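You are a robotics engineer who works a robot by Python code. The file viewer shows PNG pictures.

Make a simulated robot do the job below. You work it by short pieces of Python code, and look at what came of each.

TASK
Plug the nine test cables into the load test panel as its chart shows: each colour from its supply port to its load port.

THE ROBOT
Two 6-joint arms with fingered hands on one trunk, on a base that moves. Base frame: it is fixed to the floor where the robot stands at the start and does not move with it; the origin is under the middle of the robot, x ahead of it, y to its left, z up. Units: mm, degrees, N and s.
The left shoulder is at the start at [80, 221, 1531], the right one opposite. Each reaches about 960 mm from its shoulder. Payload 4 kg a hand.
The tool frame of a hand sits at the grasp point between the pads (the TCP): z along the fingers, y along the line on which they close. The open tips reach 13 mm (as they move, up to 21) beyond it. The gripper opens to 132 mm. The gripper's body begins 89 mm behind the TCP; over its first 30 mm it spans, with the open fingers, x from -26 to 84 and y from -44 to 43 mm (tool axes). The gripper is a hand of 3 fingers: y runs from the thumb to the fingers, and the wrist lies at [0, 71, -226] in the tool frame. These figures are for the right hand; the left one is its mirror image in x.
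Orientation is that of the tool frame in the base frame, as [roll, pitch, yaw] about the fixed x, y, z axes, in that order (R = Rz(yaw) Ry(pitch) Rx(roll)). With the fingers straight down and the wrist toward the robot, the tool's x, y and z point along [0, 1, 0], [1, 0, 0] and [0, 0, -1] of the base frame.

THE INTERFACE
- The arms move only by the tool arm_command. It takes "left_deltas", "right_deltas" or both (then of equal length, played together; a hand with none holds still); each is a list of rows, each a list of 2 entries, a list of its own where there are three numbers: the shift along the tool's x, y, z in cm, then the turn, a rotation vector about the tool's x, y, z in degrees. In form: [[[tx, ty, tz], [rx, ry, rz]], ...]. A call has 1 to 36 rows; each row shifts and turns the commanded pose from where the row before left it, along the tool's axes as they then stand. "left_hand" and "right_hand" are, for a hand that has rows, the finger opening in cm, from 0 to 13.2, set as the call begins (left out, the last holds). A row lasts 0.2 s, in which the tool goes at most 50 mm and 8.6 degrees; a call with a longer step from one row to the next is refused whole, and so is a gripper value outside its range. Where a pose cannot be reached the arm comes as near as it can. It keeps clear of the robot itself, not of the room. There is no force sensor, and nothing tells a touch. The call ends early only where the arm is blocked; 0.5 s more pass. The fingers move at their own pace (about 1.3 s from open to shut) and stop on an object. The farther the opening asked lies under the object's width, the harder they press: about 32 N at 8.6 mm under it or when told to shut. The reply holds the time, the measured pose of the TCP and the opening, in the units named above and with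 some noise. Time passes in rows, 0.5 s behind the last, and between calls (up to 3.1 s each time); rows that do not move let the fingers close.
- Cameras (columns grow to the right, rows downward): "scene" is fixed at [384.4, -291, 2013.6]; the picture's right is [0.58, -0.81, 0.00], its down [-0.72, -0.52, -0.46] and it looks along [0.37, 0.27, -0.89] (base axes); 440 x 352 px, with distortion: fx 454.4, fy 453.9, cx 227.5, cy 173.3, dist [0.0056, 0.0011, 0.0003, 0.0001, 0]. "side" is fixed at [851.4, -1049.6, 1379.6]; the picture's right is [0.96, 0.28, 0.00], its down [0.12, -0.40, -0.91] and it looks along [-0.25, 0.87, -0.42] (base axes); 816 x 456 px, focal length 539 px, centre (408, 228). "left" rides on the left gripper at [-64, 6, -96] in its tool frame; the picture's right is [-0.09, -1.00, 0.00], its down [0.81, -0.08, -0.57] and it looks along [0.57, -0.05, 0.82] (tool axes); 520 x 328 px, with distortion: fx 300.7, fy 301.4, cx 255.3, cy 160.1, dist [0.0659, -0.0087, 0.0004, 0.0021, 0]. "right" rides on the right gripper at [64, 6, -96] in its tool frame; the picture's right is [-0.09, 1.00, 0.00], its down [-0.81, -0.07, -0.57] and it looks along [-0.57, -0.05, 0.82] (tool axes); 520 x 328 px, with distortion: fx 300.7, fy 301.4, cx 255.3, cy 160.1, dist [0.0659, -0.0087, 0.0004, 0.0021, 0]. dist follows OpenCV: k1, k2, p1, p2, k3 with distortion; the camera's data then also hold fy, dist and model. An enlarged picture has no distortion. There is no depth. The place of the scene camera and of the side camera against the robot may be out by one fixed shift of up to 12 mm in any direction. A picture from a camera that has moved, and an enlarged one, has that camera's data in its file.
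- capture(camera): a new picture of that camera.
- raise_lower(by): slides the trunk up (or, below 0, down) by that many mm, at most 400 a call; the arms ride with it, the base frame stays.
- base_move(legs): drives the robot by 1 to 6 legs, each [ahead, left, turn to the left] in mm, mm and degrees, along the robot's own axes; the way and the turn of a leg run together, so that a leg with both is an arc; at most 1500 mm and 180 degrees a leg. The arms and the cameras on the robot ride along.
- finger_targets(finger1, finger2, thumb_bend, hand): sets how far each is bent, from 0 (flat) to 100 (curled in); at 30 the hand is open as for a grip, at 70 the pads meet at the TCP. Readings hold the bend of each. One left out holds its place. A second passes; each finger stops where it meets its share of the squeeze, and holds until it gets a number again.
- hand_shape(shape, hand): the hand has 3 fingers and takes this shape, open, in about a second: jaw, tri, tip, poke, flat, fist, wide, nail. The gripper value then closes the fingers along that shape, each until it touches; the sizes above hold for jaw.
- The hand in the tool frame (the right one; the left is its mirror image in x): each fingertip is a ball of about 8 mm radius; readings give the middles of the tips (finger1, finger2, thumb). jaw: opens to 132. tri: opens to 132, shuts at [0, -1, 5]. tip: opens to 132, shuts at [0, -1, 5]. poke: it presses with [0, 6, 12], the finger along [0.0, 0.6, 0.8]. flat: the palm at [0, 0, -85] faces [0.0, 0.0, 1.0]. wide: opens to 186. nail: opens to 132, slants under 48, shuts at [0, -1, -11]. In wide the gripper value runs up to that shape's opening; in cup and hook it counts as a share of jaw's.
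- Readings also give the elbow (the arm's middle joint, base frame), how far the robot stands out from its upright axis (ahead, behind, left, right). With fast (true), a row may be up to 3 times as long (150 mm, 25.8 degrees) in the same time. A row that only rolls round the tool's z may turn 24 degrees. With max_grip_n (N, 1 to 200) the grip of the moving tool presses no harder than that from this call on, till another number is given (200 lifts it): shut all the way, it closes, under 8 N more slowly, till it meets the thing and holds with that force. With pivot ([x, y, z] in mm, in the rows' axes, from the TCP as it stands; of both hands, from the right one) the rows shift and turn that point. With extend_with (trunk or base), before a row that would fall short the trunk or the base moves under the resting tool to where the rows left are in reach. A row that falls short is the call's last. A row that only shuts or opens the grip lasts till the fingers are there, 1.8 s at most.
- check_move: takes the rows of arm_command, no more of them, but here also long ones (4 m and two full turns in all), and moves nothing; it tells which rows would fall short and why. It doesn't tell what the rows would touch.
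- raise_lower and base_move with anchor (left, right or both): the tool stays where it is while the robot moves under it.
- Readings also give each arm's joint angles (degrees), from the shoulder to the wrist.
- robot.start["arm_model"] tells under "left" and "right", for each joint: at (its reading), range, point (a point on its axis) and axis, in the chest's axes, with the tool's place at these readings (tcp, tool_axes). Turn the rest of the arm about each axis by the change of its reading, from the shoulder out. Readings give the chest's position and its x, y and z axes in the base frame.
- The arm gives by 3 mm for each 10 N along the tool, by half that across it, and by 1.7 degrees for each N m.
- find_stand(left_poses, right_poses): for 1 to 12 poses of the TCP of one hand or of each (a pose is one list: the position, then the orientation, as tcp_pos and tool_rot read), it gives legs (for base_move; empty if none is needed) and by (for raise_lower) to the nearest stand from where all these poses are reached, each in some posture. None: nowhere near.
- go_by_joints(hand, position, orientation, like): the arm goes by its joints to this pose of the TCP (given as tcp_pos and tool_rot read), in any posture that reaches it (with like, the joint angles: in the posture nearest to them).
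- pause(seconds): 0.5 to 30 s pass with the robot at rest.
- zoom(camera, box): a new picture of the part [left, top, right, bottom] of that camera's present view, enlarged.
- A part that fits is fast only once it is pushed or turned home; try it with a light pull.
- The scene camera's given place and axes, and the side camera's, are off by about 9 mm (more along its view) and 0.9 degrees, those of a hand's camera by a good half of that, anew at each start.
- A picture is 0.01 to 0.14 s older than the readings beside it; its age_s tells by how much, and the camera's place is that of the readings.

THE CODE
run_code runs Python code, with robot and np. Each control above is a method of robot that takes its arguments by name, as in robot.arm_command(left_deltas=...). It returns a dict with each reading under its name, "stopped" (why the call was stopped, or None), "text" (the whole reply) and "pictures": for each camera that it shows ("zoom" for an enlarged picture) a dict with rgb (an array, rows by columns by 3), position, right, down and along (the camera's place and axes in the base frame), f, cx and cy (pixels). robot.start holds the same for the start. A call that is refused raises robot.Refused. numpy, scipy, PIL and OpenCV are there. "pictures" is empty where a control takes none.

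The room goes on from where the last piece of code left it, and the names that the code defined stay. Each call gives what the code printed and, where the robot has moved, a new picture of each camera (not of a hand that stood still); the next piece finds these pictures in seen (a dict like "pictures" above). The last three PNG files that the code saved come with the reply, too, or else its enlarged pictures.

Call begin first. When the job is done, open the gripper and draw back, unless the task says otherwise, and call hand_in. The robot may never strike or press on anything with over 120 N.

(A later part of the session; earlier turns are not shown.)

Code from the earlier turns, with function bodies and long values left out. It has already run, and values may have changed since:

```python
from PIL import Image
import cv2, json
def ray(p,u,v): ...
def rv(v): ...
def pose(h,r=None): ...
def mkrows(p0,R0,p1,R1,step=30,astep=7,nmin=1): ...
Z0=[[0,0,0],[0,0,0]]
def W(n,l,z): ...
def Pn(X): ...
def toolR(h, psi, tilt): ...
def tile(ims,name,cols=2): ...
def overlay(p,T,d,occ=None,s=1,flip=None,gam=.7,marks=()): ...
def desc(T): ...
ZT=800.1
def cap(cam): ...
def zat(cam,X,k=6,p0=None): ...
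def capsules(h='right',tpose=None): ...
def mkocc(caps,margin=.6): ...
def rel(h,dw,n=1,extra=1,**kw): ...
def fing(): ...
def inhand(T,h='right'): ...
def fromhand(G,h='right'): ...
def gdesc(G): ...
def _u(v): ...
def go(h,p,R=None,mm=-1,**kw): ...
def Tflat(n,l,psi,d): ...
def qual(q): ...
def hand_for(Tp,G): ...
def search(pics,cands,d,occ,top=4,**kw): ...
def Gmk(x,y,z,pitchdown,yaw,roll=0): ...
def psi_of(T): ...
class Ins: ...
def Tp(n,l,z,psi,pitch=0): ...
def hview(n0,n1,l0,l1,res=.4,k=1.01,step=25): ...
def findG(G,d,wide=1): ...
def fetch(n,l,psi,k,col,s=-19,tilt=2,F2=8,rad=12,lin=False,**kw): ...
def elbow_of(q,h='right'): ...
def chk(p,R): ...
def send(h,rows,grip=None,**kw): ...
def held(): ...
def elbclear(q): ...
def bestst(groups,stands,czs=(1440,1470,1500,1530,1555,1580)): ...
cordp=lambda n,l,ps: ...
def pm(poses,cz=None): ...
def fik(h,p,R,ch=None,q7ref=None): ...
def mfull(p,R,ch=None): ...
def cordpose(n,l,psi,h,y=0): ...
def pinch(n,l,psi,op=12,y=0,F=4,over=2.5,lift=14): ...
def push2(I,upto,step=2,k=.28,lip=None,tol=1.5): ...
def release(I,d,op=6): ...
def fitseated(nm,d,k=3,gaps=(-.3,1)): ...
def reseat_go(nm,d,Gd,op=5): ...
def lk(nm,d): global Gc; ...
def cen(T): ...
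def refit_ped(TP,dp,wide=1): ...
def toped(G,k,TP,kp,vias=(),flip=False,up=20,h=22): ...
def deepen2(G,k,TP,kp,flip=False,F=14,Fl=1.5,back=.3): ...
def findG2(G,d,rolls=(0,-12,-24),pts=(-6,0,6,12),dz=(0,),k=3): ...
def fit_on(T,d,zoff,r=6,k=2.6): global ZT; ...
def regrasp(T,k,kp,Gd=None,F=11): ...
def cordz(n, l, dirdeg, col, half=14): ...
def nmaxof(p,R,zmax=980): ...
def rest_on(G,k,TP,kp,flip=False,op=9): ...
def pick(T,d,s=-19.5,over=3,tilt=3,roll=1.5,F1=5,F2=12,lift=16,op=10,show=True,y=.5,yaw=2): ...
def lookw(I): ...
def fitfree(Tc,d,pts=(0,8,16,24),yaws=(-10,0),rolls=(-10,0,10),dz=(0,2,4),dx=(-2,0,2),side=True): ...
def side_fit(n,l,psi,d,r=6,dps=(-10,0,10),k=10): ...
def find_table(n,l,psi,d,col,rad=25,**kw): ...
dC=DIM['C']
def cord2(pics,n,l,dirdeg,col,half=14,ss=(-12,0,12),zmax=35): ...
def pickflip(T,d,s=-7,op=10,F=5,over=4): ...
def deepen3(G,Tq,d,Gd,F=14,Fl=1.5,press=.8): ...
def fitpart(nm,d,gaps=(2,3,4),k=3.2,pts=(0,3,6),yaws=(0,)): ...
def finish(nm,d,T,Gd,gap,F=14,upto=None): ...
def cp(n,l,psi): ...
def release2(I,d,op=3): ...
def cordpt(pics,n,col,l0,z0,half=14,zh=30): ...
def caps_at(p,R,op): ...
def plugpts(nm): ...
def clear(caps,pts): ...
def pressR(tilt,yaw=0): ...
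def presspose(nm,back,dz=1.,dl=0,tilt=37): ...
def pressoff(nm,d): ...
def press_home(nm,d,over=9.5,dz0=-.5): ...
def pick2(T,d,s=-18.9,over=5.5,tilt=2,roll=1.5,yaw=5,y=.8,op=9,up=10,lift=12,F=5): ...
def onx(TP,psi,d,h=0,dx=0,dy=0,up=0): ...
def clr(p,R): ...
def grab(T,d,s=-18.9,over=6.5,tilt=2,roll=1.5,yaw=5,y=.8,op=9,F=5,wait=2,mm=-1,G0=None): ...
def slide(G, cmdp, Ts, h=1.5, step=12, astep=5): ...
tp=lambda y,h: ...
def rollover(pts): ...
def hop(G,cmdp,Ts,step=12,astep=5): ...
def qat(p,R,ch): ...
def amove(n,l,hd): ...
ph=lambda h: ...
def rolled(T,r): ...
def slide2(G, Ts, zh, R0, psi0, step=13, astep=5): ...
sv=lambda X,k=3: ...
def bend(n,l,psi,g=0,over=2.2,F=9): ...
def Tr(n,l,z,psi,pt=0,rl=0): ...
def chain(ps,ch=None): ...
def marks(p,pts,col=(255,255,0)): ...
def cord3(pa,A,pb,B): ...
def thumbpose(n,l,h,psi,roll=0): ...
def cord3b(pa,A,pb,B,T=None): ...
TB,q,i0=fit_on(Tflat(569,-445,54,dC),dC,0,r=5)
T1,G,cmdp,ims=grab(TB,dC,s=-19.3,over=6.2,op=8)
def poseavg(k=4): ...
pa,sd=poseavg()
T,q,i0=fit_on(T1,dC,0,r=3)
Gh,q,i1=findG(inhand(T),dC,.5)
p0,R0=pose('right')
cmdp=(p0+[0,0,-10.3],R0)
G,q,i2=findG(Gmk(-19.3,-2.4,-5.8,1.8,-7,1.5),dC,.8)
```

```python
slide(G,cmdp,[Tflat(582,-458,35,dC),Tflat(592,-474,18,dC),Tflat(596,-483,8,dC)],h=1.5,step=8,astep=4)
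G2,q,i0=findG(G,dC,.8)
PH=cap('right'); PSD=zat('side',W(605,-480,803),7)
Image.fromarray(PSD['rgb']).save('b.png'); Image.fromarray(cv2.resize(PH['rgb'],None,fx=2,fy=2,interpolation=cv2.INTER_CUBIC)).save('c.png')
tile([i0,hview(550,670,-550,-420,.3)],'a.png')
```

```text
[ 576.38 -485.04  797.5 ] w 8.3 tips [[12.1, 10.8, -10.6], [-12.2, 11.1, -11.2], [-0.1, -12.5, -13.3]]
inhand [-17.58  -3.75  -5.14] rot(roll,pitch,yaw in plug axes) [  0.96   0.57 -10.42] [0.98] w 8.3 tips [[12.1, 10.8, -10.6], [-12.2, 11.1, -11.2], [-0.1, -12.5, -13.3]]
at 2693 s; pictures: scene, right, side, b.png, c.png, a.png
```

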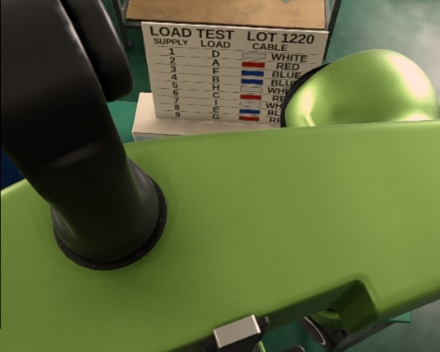

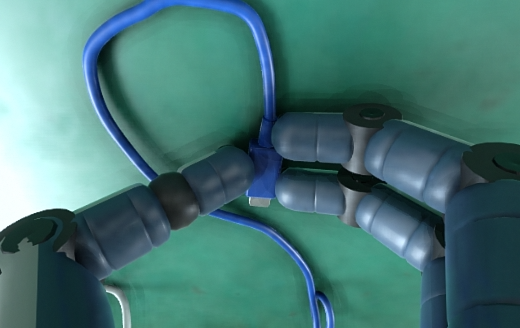

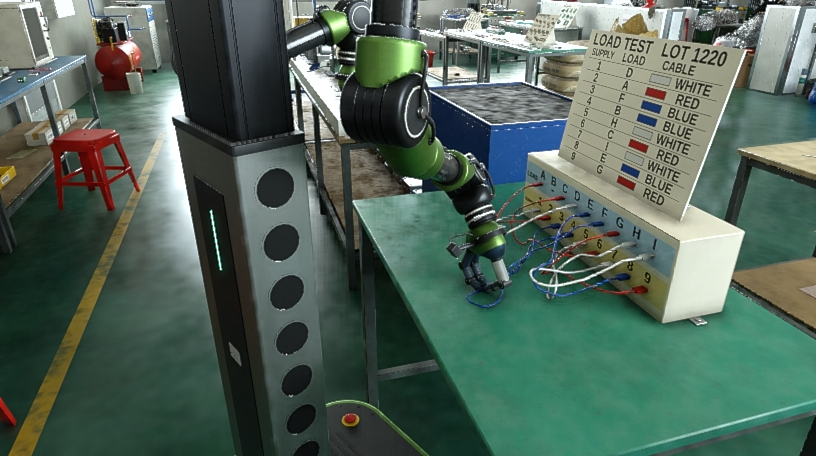

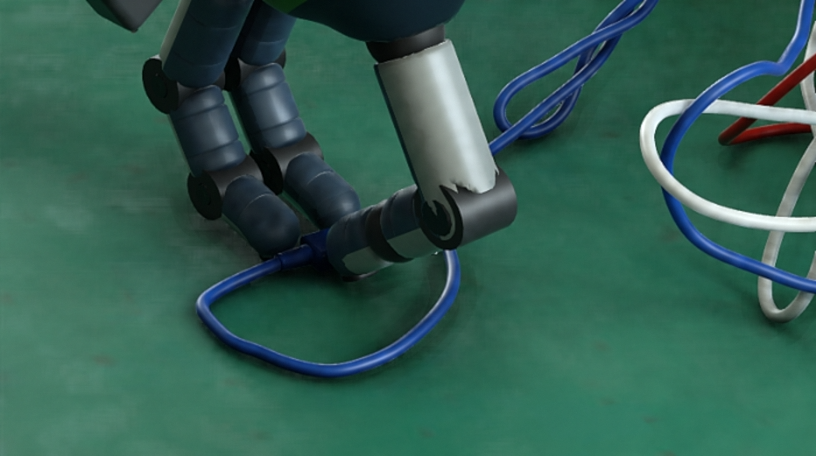

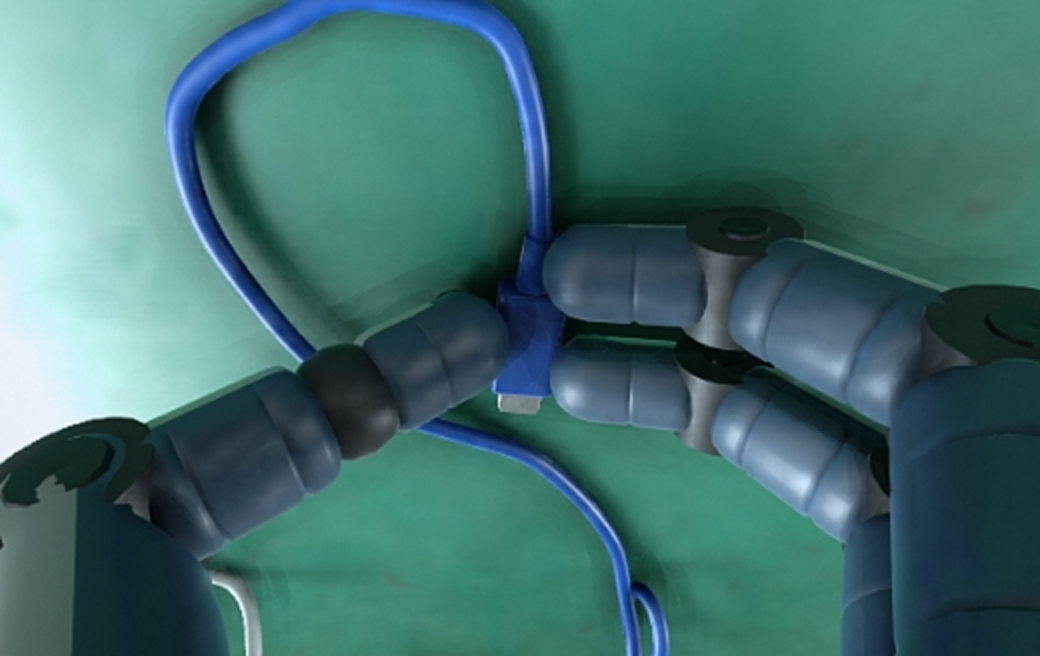

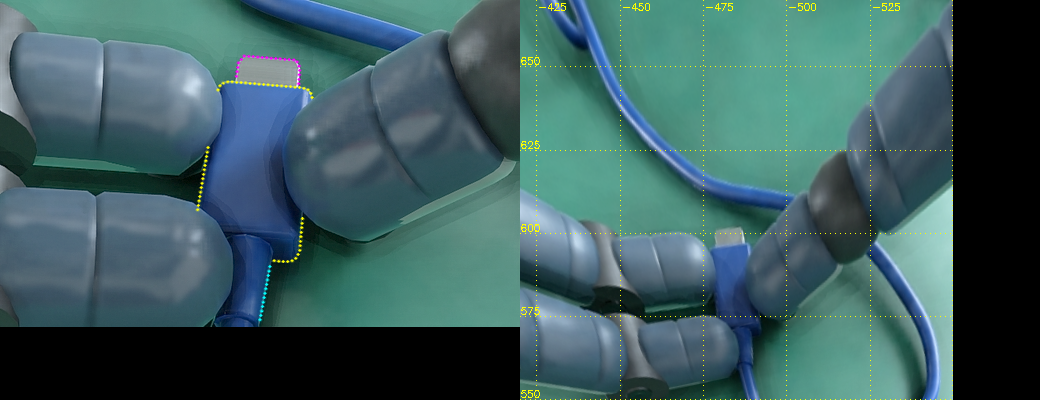

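```python
def onz(p,u,v,z):
    o,w=ray(p,u,v); return o+w*(z-o[2])/w[2]
G=G2; Tc=fromhand(G); print(desc(Tc))
zc=Tc[0][2]-1.5-1.2
CW_=[onz(PH,x/2,y/2,ZT+2.1) for x,y in [(430,425),(470,437),(510,449),(540,463),(575,493),(605,532),(622,570)]]
for X in CW_: print(Pn(X).round(1),(Tc[1].T@(X-Tc[0])).round(1))
```

```text
pos [ 594.06 -483.4   803.34] yaw 6.7 pitch(up+) 1.6 roll -0.1
[ 610.4 -499.8  802.2] [ 14.3 -18.2  -1.6]
[ 612.1 -490.8  802.2] [17.1 -9.4 -1.6]
[ 613.9 -481.5  802.2] [19.8 -0.4 -1.7]
[ 616.8 -474.1  802.2] [23.6  6.6 -1.8]
[ 625.1 -463.8  802.2] [33.  15.9 -2. ]
[ 637.8 -452.7  802.2] [46.9 25.4 -2.4]
[ 652.5 -443.8  802.2] [62.5 32.5 -2.8]
at 2693 s; pictures: none, as the robot has not moved
```

```python
p0,R0=pose('right'); fw=_u(Tc[1][:,0]*[1,1,0]); PRE=(p0.copy(),R0.copy())
rows=mkrows(p0,R0,p0+[0,0,6],R0,step=3)+mkrows(p0+[0,0,6],R0,p0+[0,0,6]+fw*23.8,R0,step=6)
send('right',rows+[Z0])
G2,q,i0=findG(G,dC,.8); print(Pn(pose('right')[0]),desc(fromhand(G2)))
tile([i0,hview(560,660,-535,-435,.3),cap('right')['rgb'],sv(W(610,-485,805),9)],'a.png')
```

```text
inhand [-19.82  -5.29  -2.82] rot(roll,pitch,yaw in plug axes) [-6.28 10.64 -4.21] [0.47] w 0.0 tips [[12.2, 4.0, -11.9], [-11.8, 2.5, -11.5], [0.7, -6.8, -12.6]]
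[ 600.7  -483.22  803.6 ] pos [ 621.06 -482.45  807.24] yaw 11.9 pitch(up+) -8.3 roll -8.0
at 2695 s; pictures: scene, right, side, a.png
```

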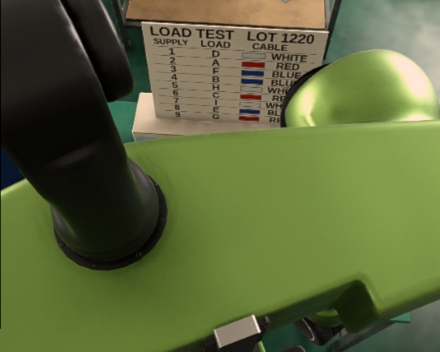

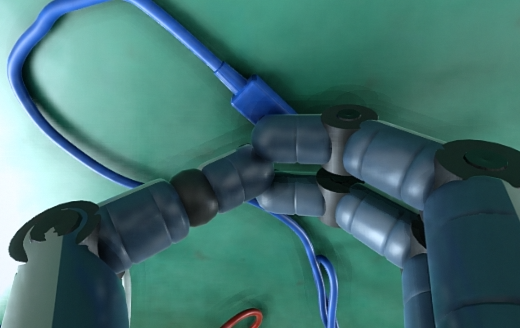

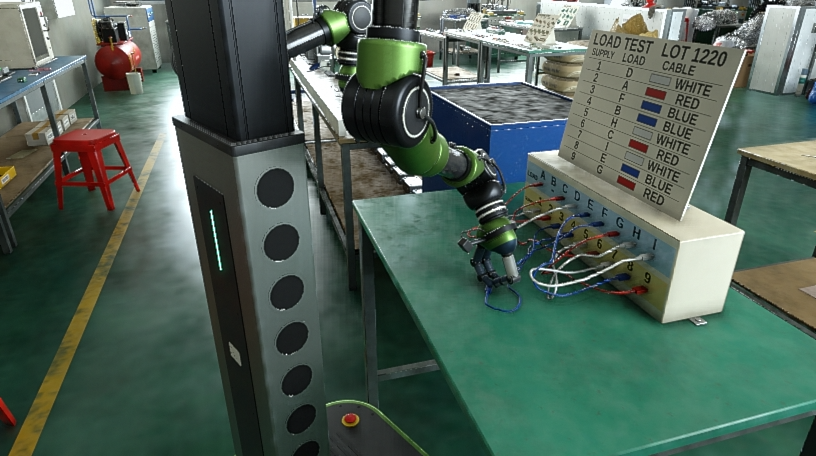

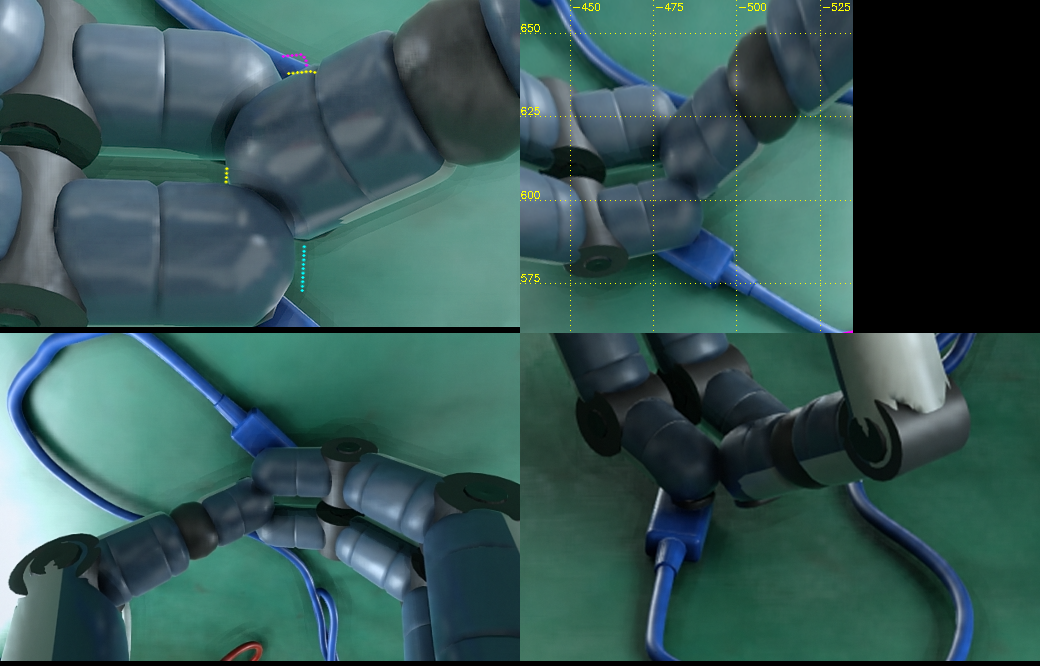

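```python
rel('right',[0,0,35],n=4)
send('right',[Z0],grip=50,max_grip_n=200)
go('right',W(555,-510,880),toolR('right',50,2),step=14,astep=7.5); send('right',[Z0]*2)
TB,q,i0=fit_on(Tflat(590,-477,55,dC),dC,0,r=7)
tile([hview(510,690,-600,-410,.36),sv(W(600,-500,803),4),i0],'a.png')
```

```text
on ped pos [ 591.28 -476.67  803.34] yaw 57.6 pitch(up+) -0.2 roll 0.1 [0.96] inhand [-47.16  -5.98  77.83] rot(roll,pitch,yaw in plug axes) [0.49 1.91 7.56]
at 2699 s; pictures: scene, right, side, a.png
```

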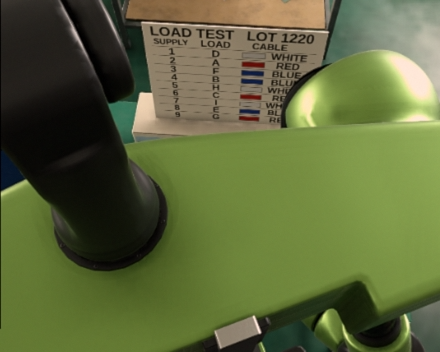

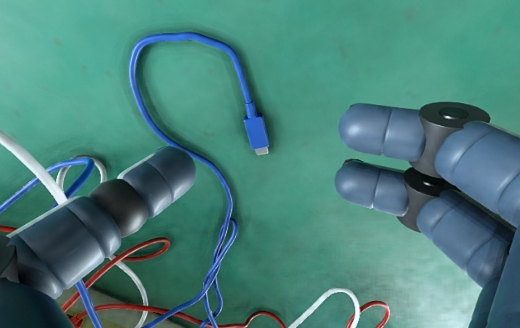

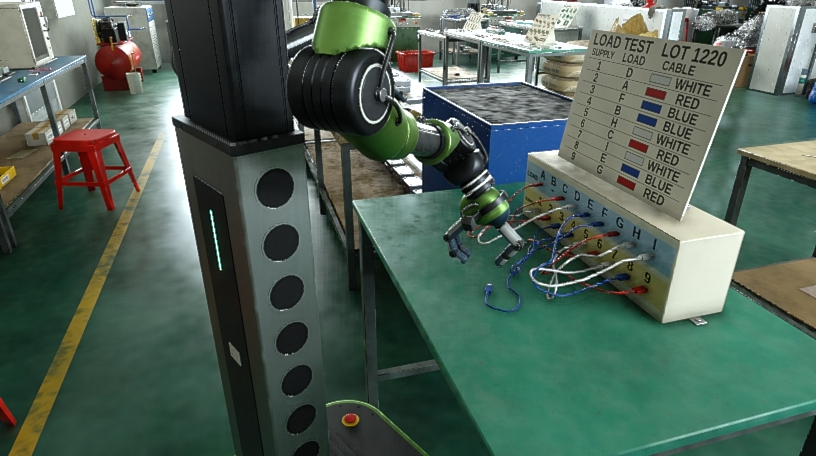

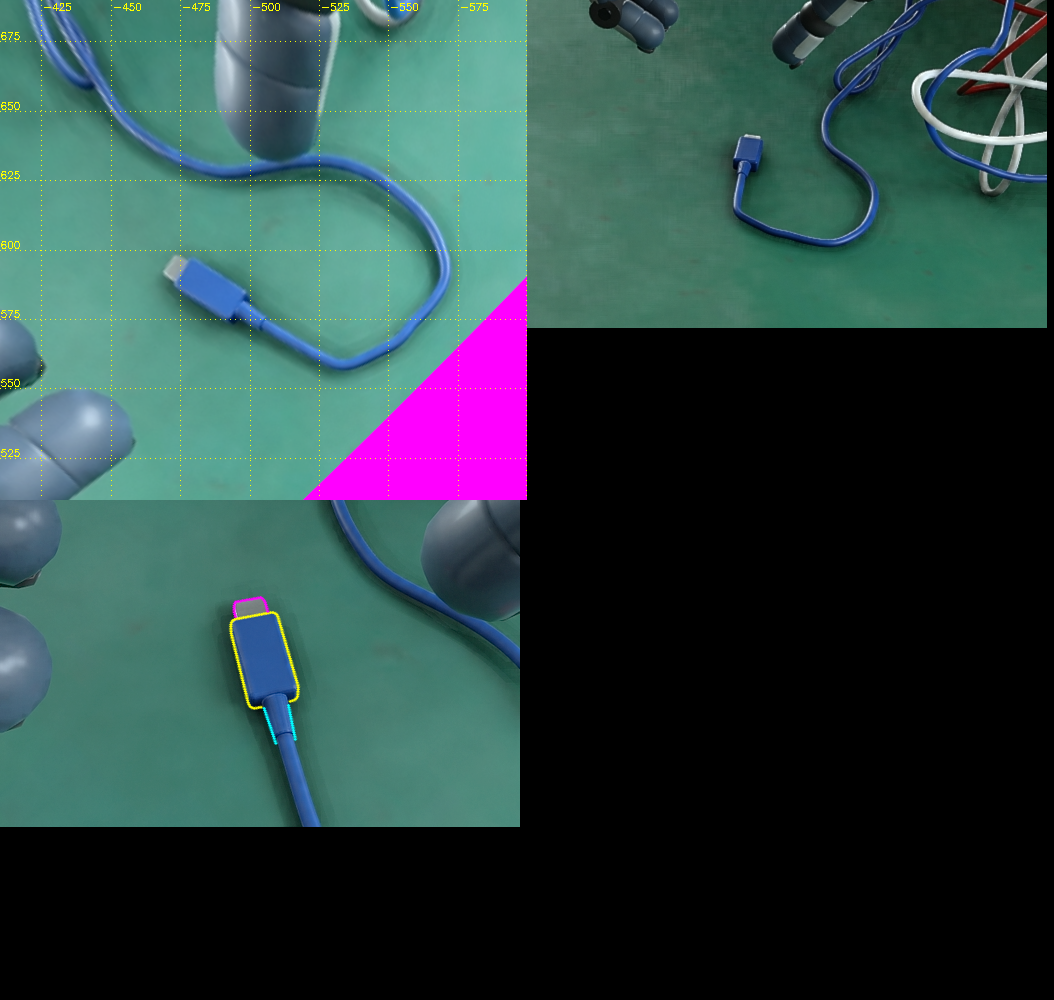

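```python
X=Pn(TB[0]+TB[1]@[-45,0,0]); ph=psi_of(TB)+2; print(X,ph,qat(*cordpose(X[0],X[1],ph,0,1.5),None))
go('right',*cordpose(X[0],X[1],ph,14,1.5),step=12,grip=15,max_grip_n=200); send('right',[Z0]*2)
TB,q,i0=fit_on(TB,dC,0,r=3); X=Pn(TB[0]+TB[1]@[-45,0,0])
go('right',*cordpose(X[0],X[1],ph,5,1.5),step=6); send('right',[Z0])
TB,q,i0=fit_on(TB,dC,0,r=3); Gh=inhand(TB); print(Gh[0])
dzn=(Gh[0][2]+.8)+5.3+2.2; print(dzn)
rel('right',[0,0,-dzn],n=3); print(Pn(pose('right')[0]),fing()); i1=zat('right',W(X[0],X[1],803)+TB[1]@[12,0,0],1.7)['rgb']
send('right',[Z0]*5,grip=0,max_grip_n=7); print(Pn(pose('right')[0]),fing())
i2=zat('right',W(X[0],X[1],803)+TB[1]@[12,0,0],1.7)['rgb']
tile([i1,i2,sv(W(590,-510,803),7)],'a.png')
```

```text
[ 567.14 -514.65  803.52] 59.559612818162094 (array([-12., -30.,   0.,  89., -48., -51., -84.]), 30)
on ped pos [ 592.94 -475.29  803.34] yaw 57.5 pitch(up+) -0.2 roll 0.0 [1.0] inhand [-45.58  -3.47  10.41] rot(roll,pitch,yaw in plug axes) [-0.1   1.38 -2.05]
on ped pos [ 591.17 -475.93  803.21] yaw 57.6 pitch(up+) -0.4 roll 0.0 [0.92] inhand [-43.46  -2.69  -0.93] rot(roll,pitch,yaw in plug axes) [-0.07  1.66 -2.06]
[-43.46  -2.69  -0.93]
7.373033979306578
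[ 567.44 -513.33  797.  ] w 15.6 tips [[12.0, 14.7, -10.7], [-12.5, 16.8, -11.0], [-0.1, -14.9, -13.1]]
[ 566.88 -512.15  797.7 ] w 0.1 tips [[12.0, 4.2, -10.8], [-12.2, 5.4, -11.1], [-0.8, -6.6, -12.6]]
at 2706 s; pictures: scene, right, side, a.png
```

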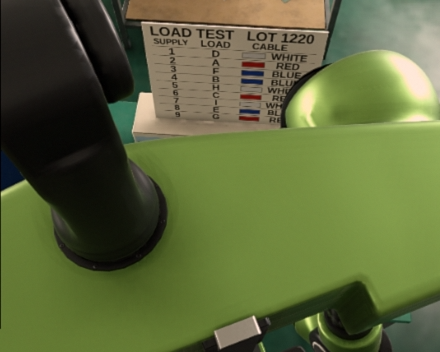

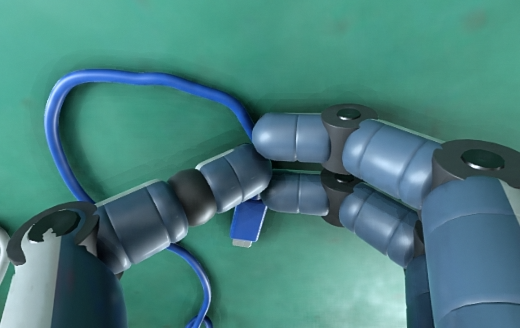

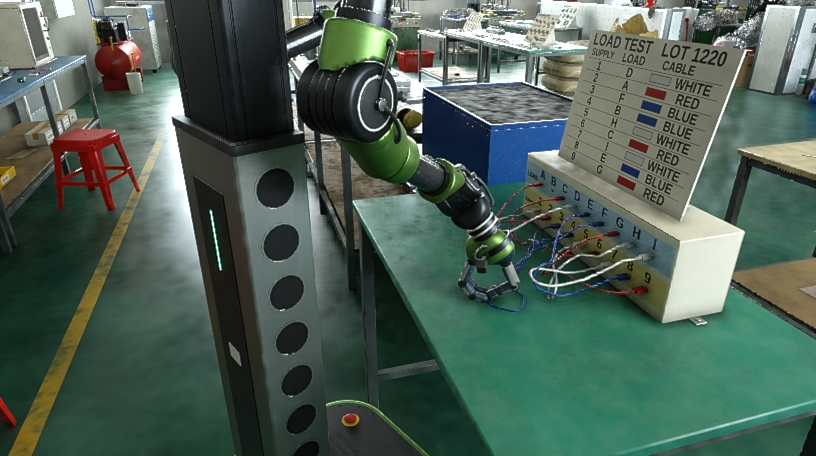

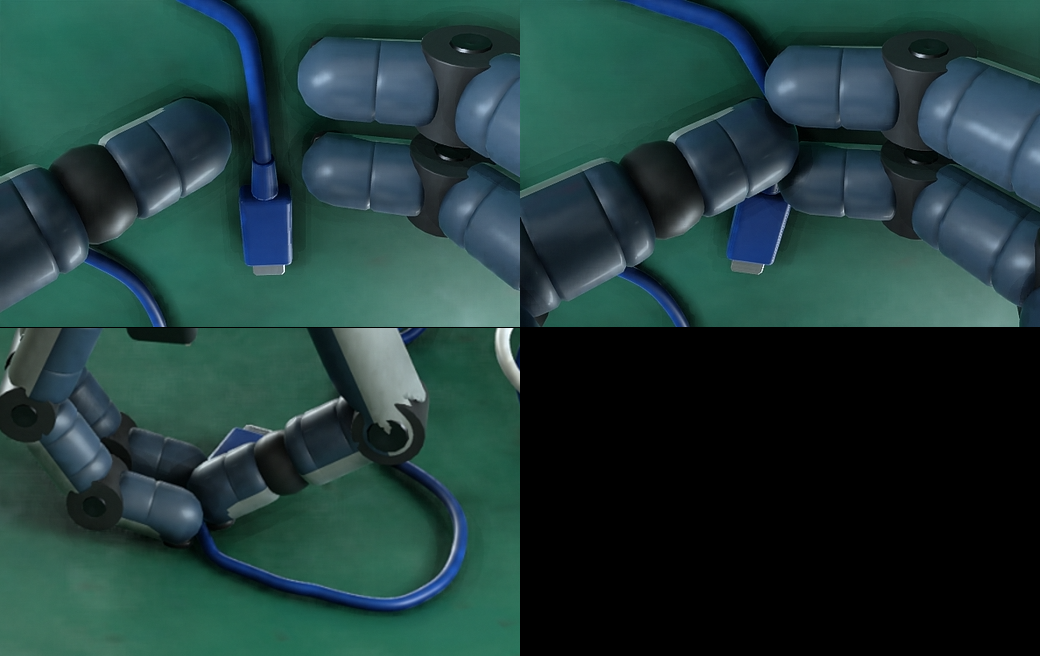

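```python
rel('right',[0,0,11],n=2); print(Pn(pose('right')[0]),fing())
Tc=(TB[0]+[0,0,8]+TB[1]@[-1,-10,0],TB[1]@rv([0,0,-17]))
T,ims=fitfree(Tc,dC,pts=(-16,-8,0),yaws=(-6,0,6),rolls=(-15,0,15),dz=(-6,-3,0),dx=(-2,0,2))
tile(ims+[sv(W(590,-510,803),7),cap('right')['rgb']],'a.png')
```

```text
[ 566.84 -511.65  805.  ] w 0.1 tips [[12.2, 3.8, -9.7], [-11.6, 4.0, -9.9], [-0.8, -6.6, -12.6]]
hand pos [ 602.66 -484.95  804.97] yaw 33.5 pitch(up+) -24.0 roll 1.9 [0.36] inhand [-41.18 -17.32   0.58] rot(roll,pitch,yaw in plug axes) [  6.79  24.01 -26.18]
side pos [ 602.34 -483.28  806.26] yaw 34.8 pitch(up+) -8.2 roll -0.2 [0.0] inhand [-42.48 -16.19  -0.68] rot(roll,pitch,yaw in plug axes) [  1.12   8.9  -24.68]
at 2707 s; pictures: scene, right, side, a.png
```

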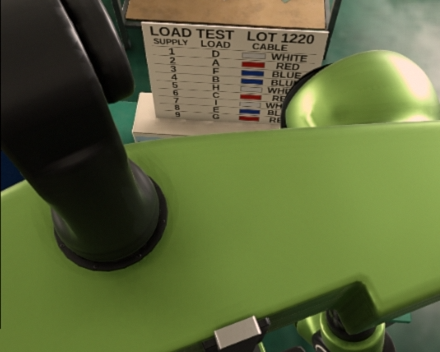

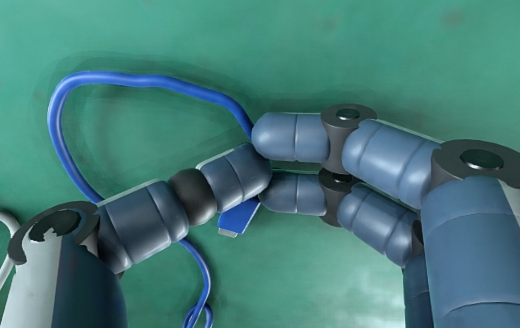

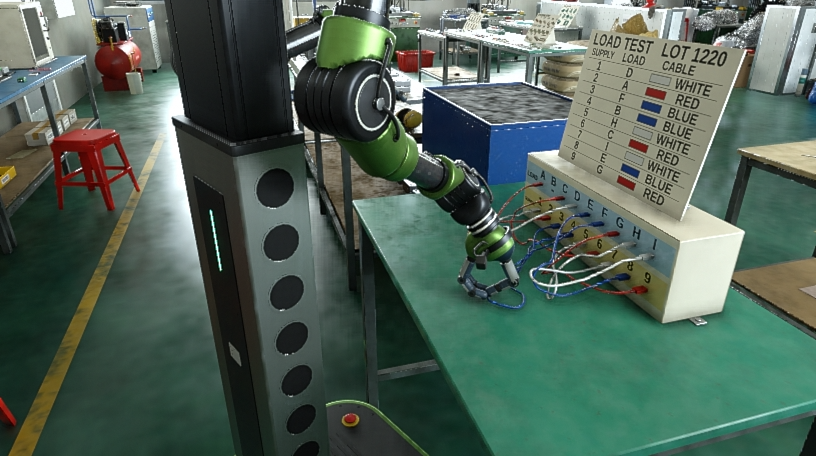

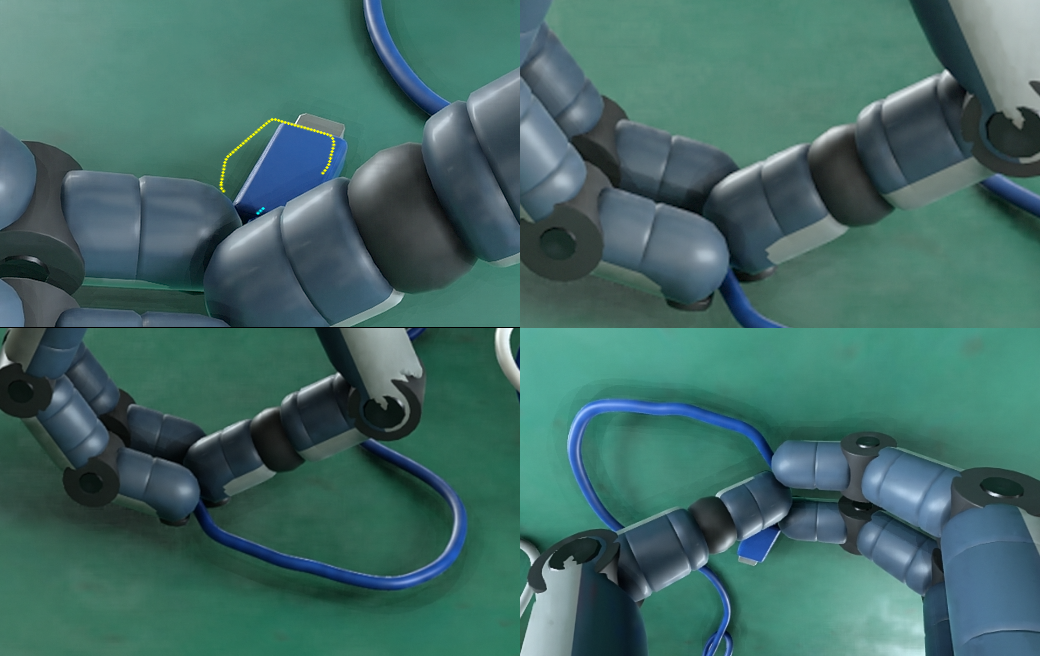

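```python
rel('right',[0,0,14],n=3)
go('right',W(580,-500,820),toolR('right',25,8),step=8,astep=5); send('right',[Z0]); print(fing())
tile([cap('right')['rgb'],sv(W(605,-505,810),7),zat('right',W(612,-505,812),2.4)['rgb']],'a.png')
```

```text
w 0.1 tips [[11.7, 3.4, -10.2], [-11.6, 4.0, -9.9], [0.2, -6.0, -13.5]]
at 2710 s; pictures: scene, right, side, a.png
```

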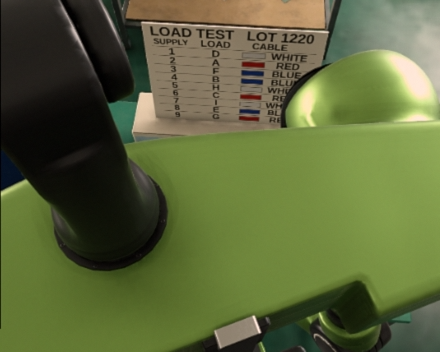

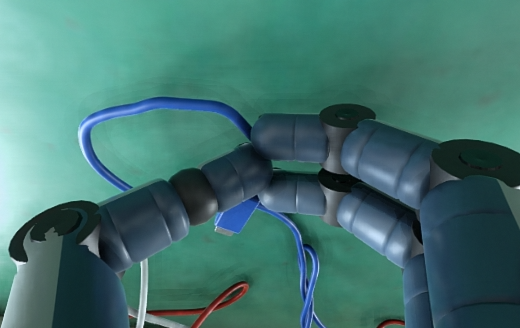

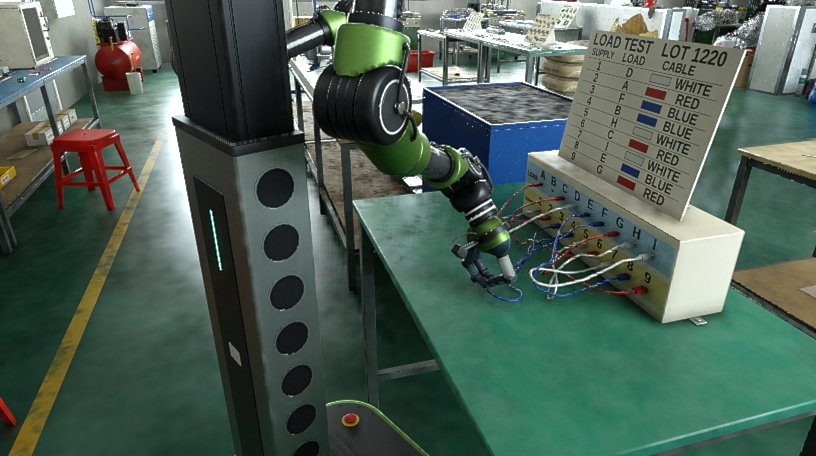

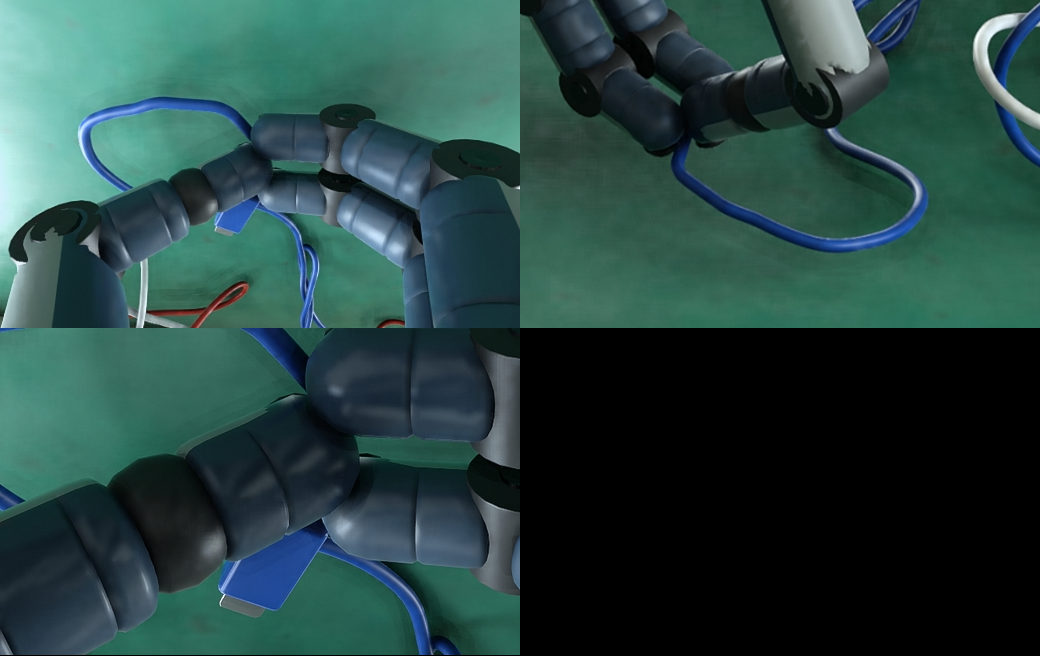

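```python
best=None
Gc=Gmk(-40,-19,-4,3,-30,0); Tc=fromhand(Gc)
pc=zat('right',Tc[0]+Tc[1]@[-10,0,0],3); oc=mkocc(capsules())
cands=[fromhand(Gmk(x,y,z,pt_,yw,rl_)) for x in (-44,-42,-40,-38) for y in (-23,-21,-19,-17) for z in (-9,-6,-3,0) for pt_ in (-5,3,11) for yw in (-36,-28) for rl_ in (-10,5)]
T,_,q=search([pc],cands,dC,oc,top=8,prior=(.05,.02)); GN=inhand(T); print(desc(T),qual(q),gdesc(GN))
tile([overlay(pc,T,dC,oc),hview(560,690,-580,-430,.35)],'a.png')
```

```text
pos [ 621.93 -503.12  827.72] yaw -3.0 pitch(up+) 1.5 roll 5.9 [0.98] inhand [-37.54 -20.43  -1.74] rot(roll,pitch,yaw in plug axes) [  3.34   4.85 -28.47]
at 2710 s; pictures: a.png
```

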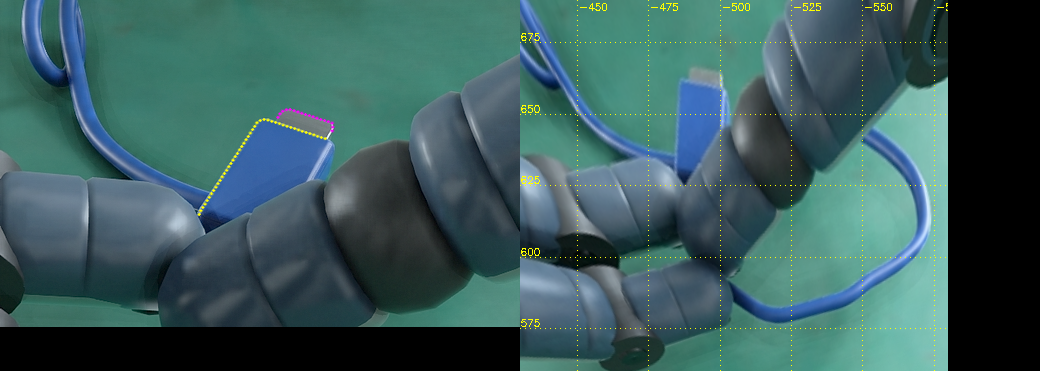

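```python
go('right',*hand_for(Tp(645,-497,820,-3,0),GN),step=6,astep=4); send('right',[Z0])
go('right',*hand_for(Tp(645,-497,812,-3,0),GN),step=4,astep=4); send('right',[Z0])
GN,q,i0=findG(GN,dC,.8); print(desc(fromhand(GN)))
tile([i0,hview(570,690,-580,-430,.33),cap('right')['rgb'],sv(W(625,-505,805),7)],'a.png')
```

```text
inhand [-37.8  -21.08  -1.22] rot(roll,pitch,yaw in plug axes) [  2.99   4.88 -30.54] [1.0] w 0.1 tips [[11.7, 3.4, -10.2], [-11.6, 4.0, -9.9], [0.2, -6.0, -13.5]]
pos [ 644.66 -497.18  811.96] yaw -4.9 pitch(up+) 0.1 roll 0.1
at 2713 s; pictures: scene, right, side, a.png
```

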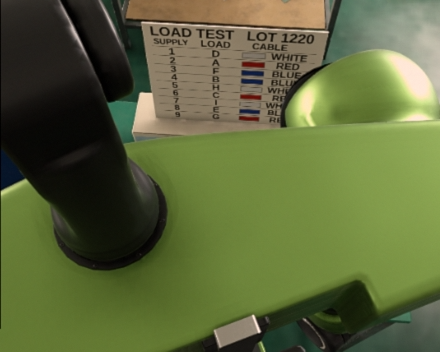

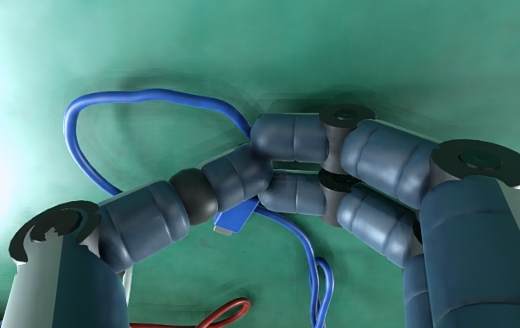

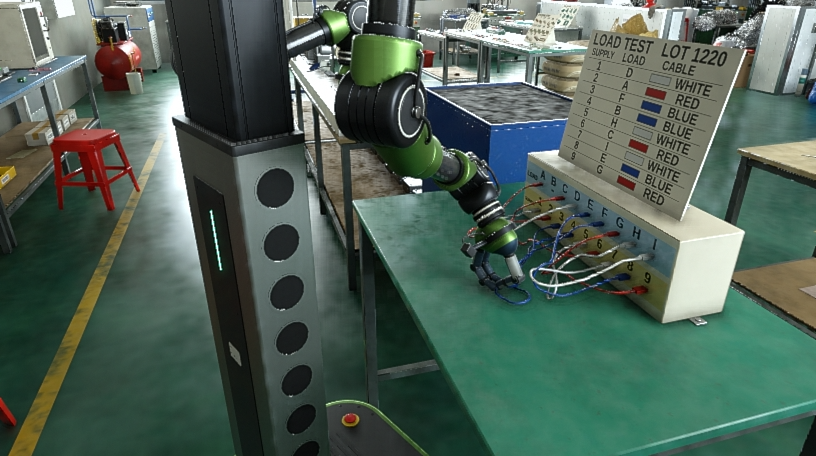

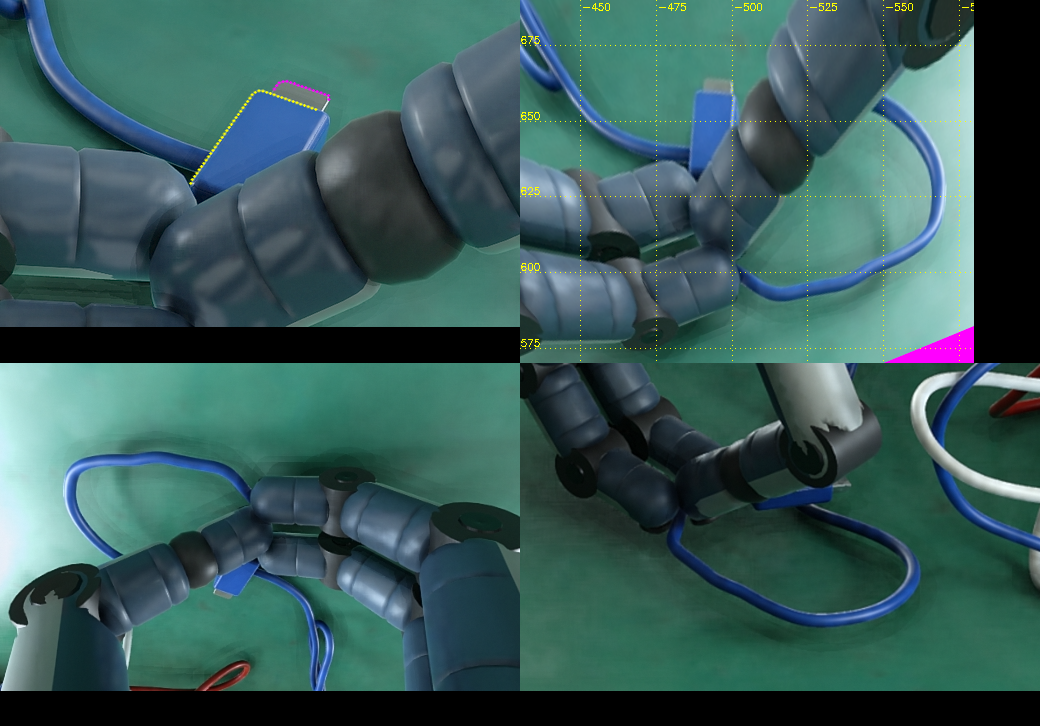

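```python
go('right',*hand_for(Tp(664,-495,812.5,-3,0),GN),step=5,astep=4); send('right',[Z0])
GN,q,i0=findG(GN,dC,.8); print(desc(fromhand(GN)))
tile([i0,hview(590,700,-580,-430,.33),cap('right')['rgb'],sv(W(640,-505,805),7)],'a.png')
```

```text
inhand [-37.25 -20.8   -1.71] rot(roll,pitch,yaw in plug axes) [  3.29   5.03 -30.14] [1.0] w 0.1 tips [[11.7, 3.4, -10.2], [-11.6, 4.0, -9.9], [0.2, -6.0, -13.5]]
pos [ 664.06 -494.01  813.26] yaw -2.9 pitch(up+) -0.2 roll -0.0
at 2715 s; pictures: scene, right, side, a.png
```

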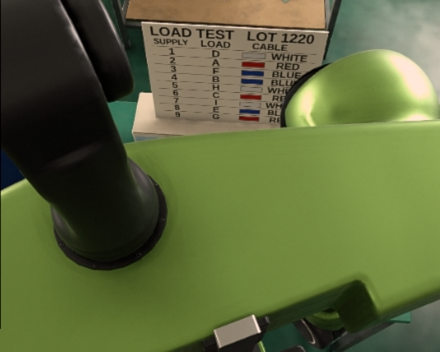

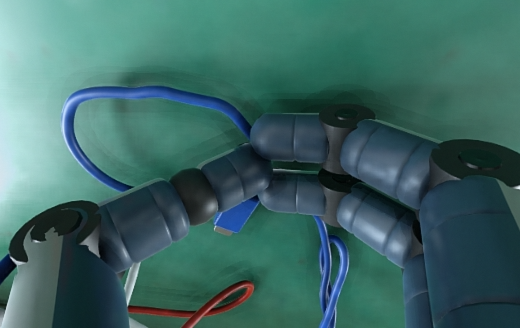

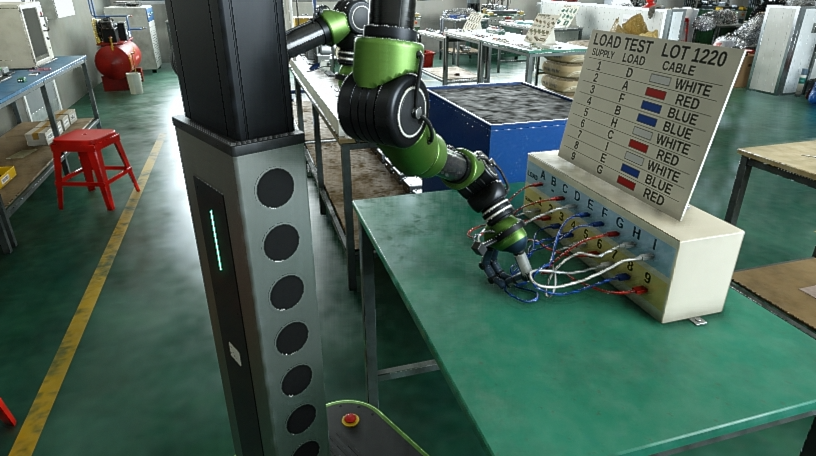

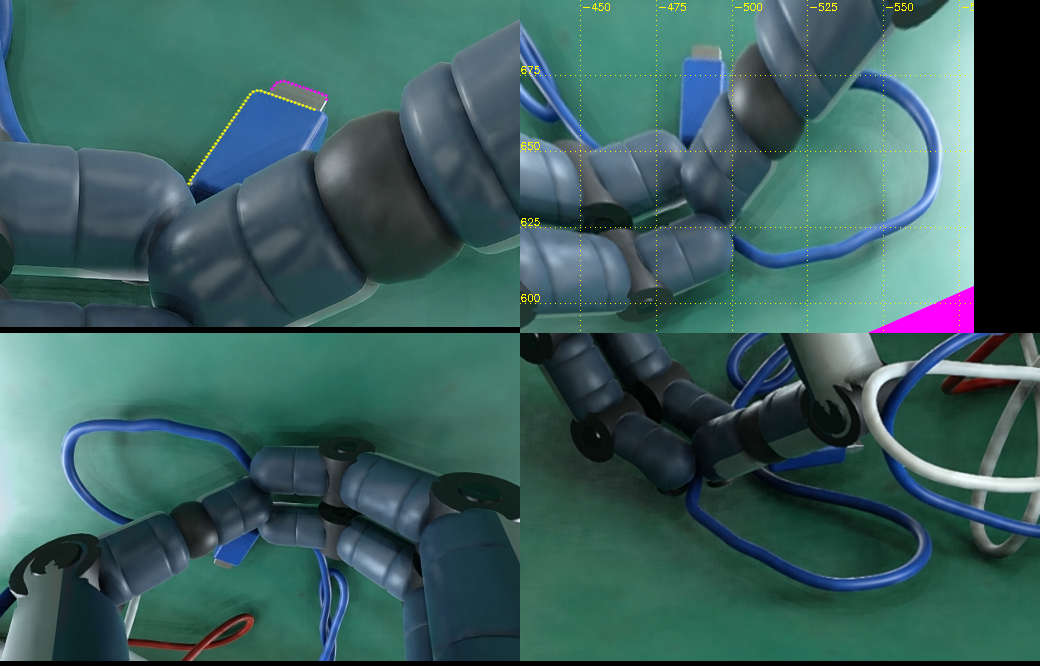

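```python
go('right',*hand_for(Tp(663,-495,806,-3,-3),GN),step=3,astep=3); send('right',[Z0])
GN2,q,i0=findG(GN,dC,.8); print(desc(fromhand(GN2)),Pn(pose('right')[0]))
send('right',[Z0]*2,grip=0,max_grip_n=1)
send('right',[Z0]*2,grip=6,max_grip_n=200); print(fing())
tile([i0,hview(590,700,-580,-430,.33),cap('right')['rgb'],sv(W(640,-505,805),7)],'a.png')
```

```text
inhand [-38.11 -20.93  -1.61] rot(roll,pitch,yaw in plug axes) [  2.65   4.06 -30.12] [1.0] w 0.1 tips [[11.7, 3.4, -10.2], [-11.6, 4.0, -9.9], [0.2, -6.0, -13.5]]
pos [ 662.93 -494.93  805.99] yaw -2.8 pitch(up+) -1.8 roll -0.1 [ 619.59 -493.94  802.3 ]
w 5.6 tips [[12.5, 11.2, -10.9], [-11.5, 10.3, -11.2], [-0.1, -11.8, -11.7]]
at 2718 s; pictures: scene, right, side, a.png
```

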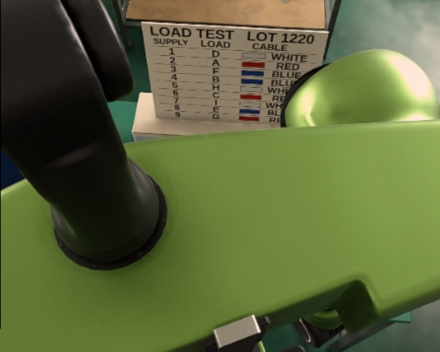

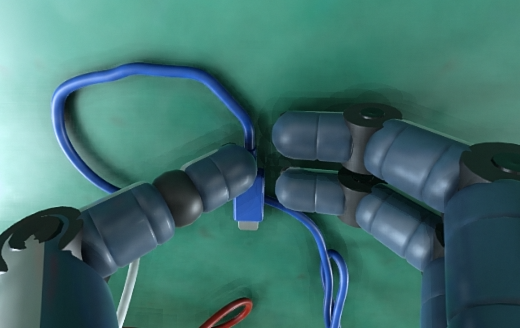

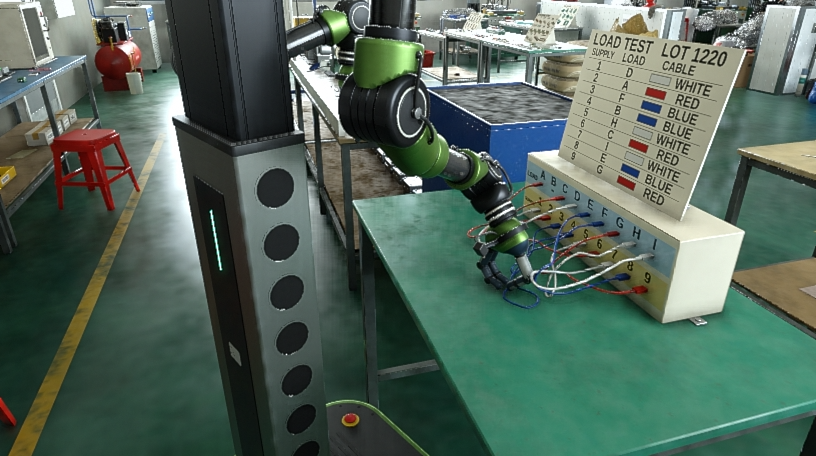

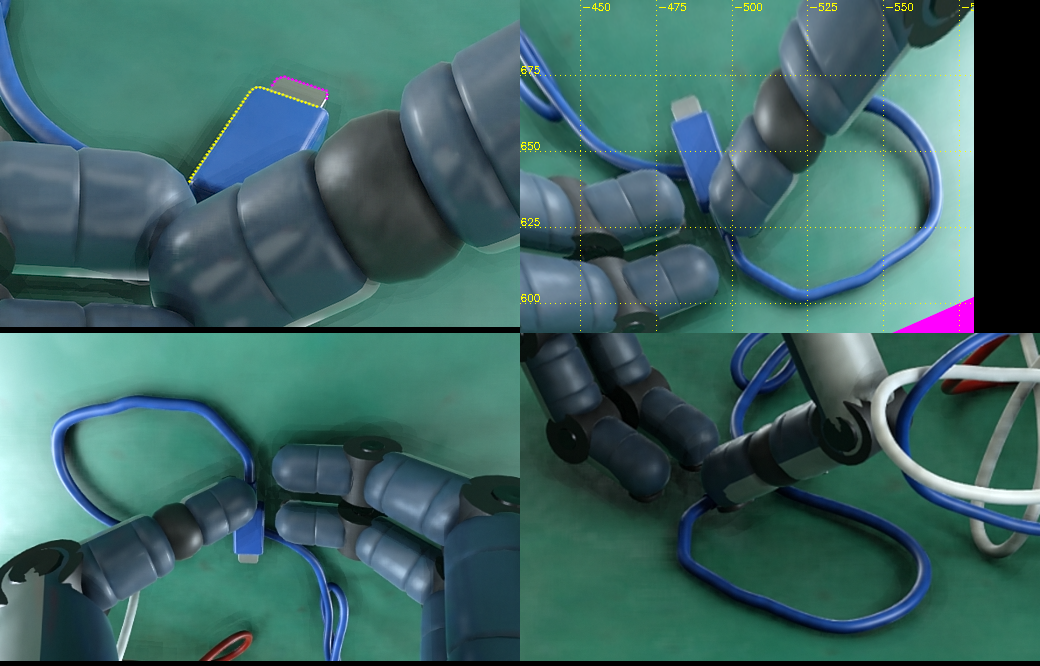

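```python
send('right',[Z0]*2,grip=17,max_grip_n=200); print(fing())
Tc=Tp(656,-487,807.5,20,0)
T,ims=fitfree(Tc,dC,pts=(-10,-3,4),yaws=(-7,0,7),rolls=(-8,0,8),dz=(-1.5,0,1.5),dx=(-4,-2,0,2,4),side=False)
tile(ims+[hview(590,700,-580,-430,.33),cap('right')['rgb'],sv(W(640,-495,805),9)],'a.png')
```

```text
w 16.7 tips [[11.5, 17.5, -10.5], [-11.9, 16.0, -10.6], [-0.2, -17.4, -11.9]]
hand pos [ 648.58 -486.56  807.6 ] yaw 35.6 pitch(up+) 5.9 roll -1.4 [0.98] inhand [-29.27  -7.    -4.14] rot(roll,pitch,yaw in plug axes) [ 1.94 -4.57  8.01]
at 2719 s; pictures: scene, right, side, a.png
```

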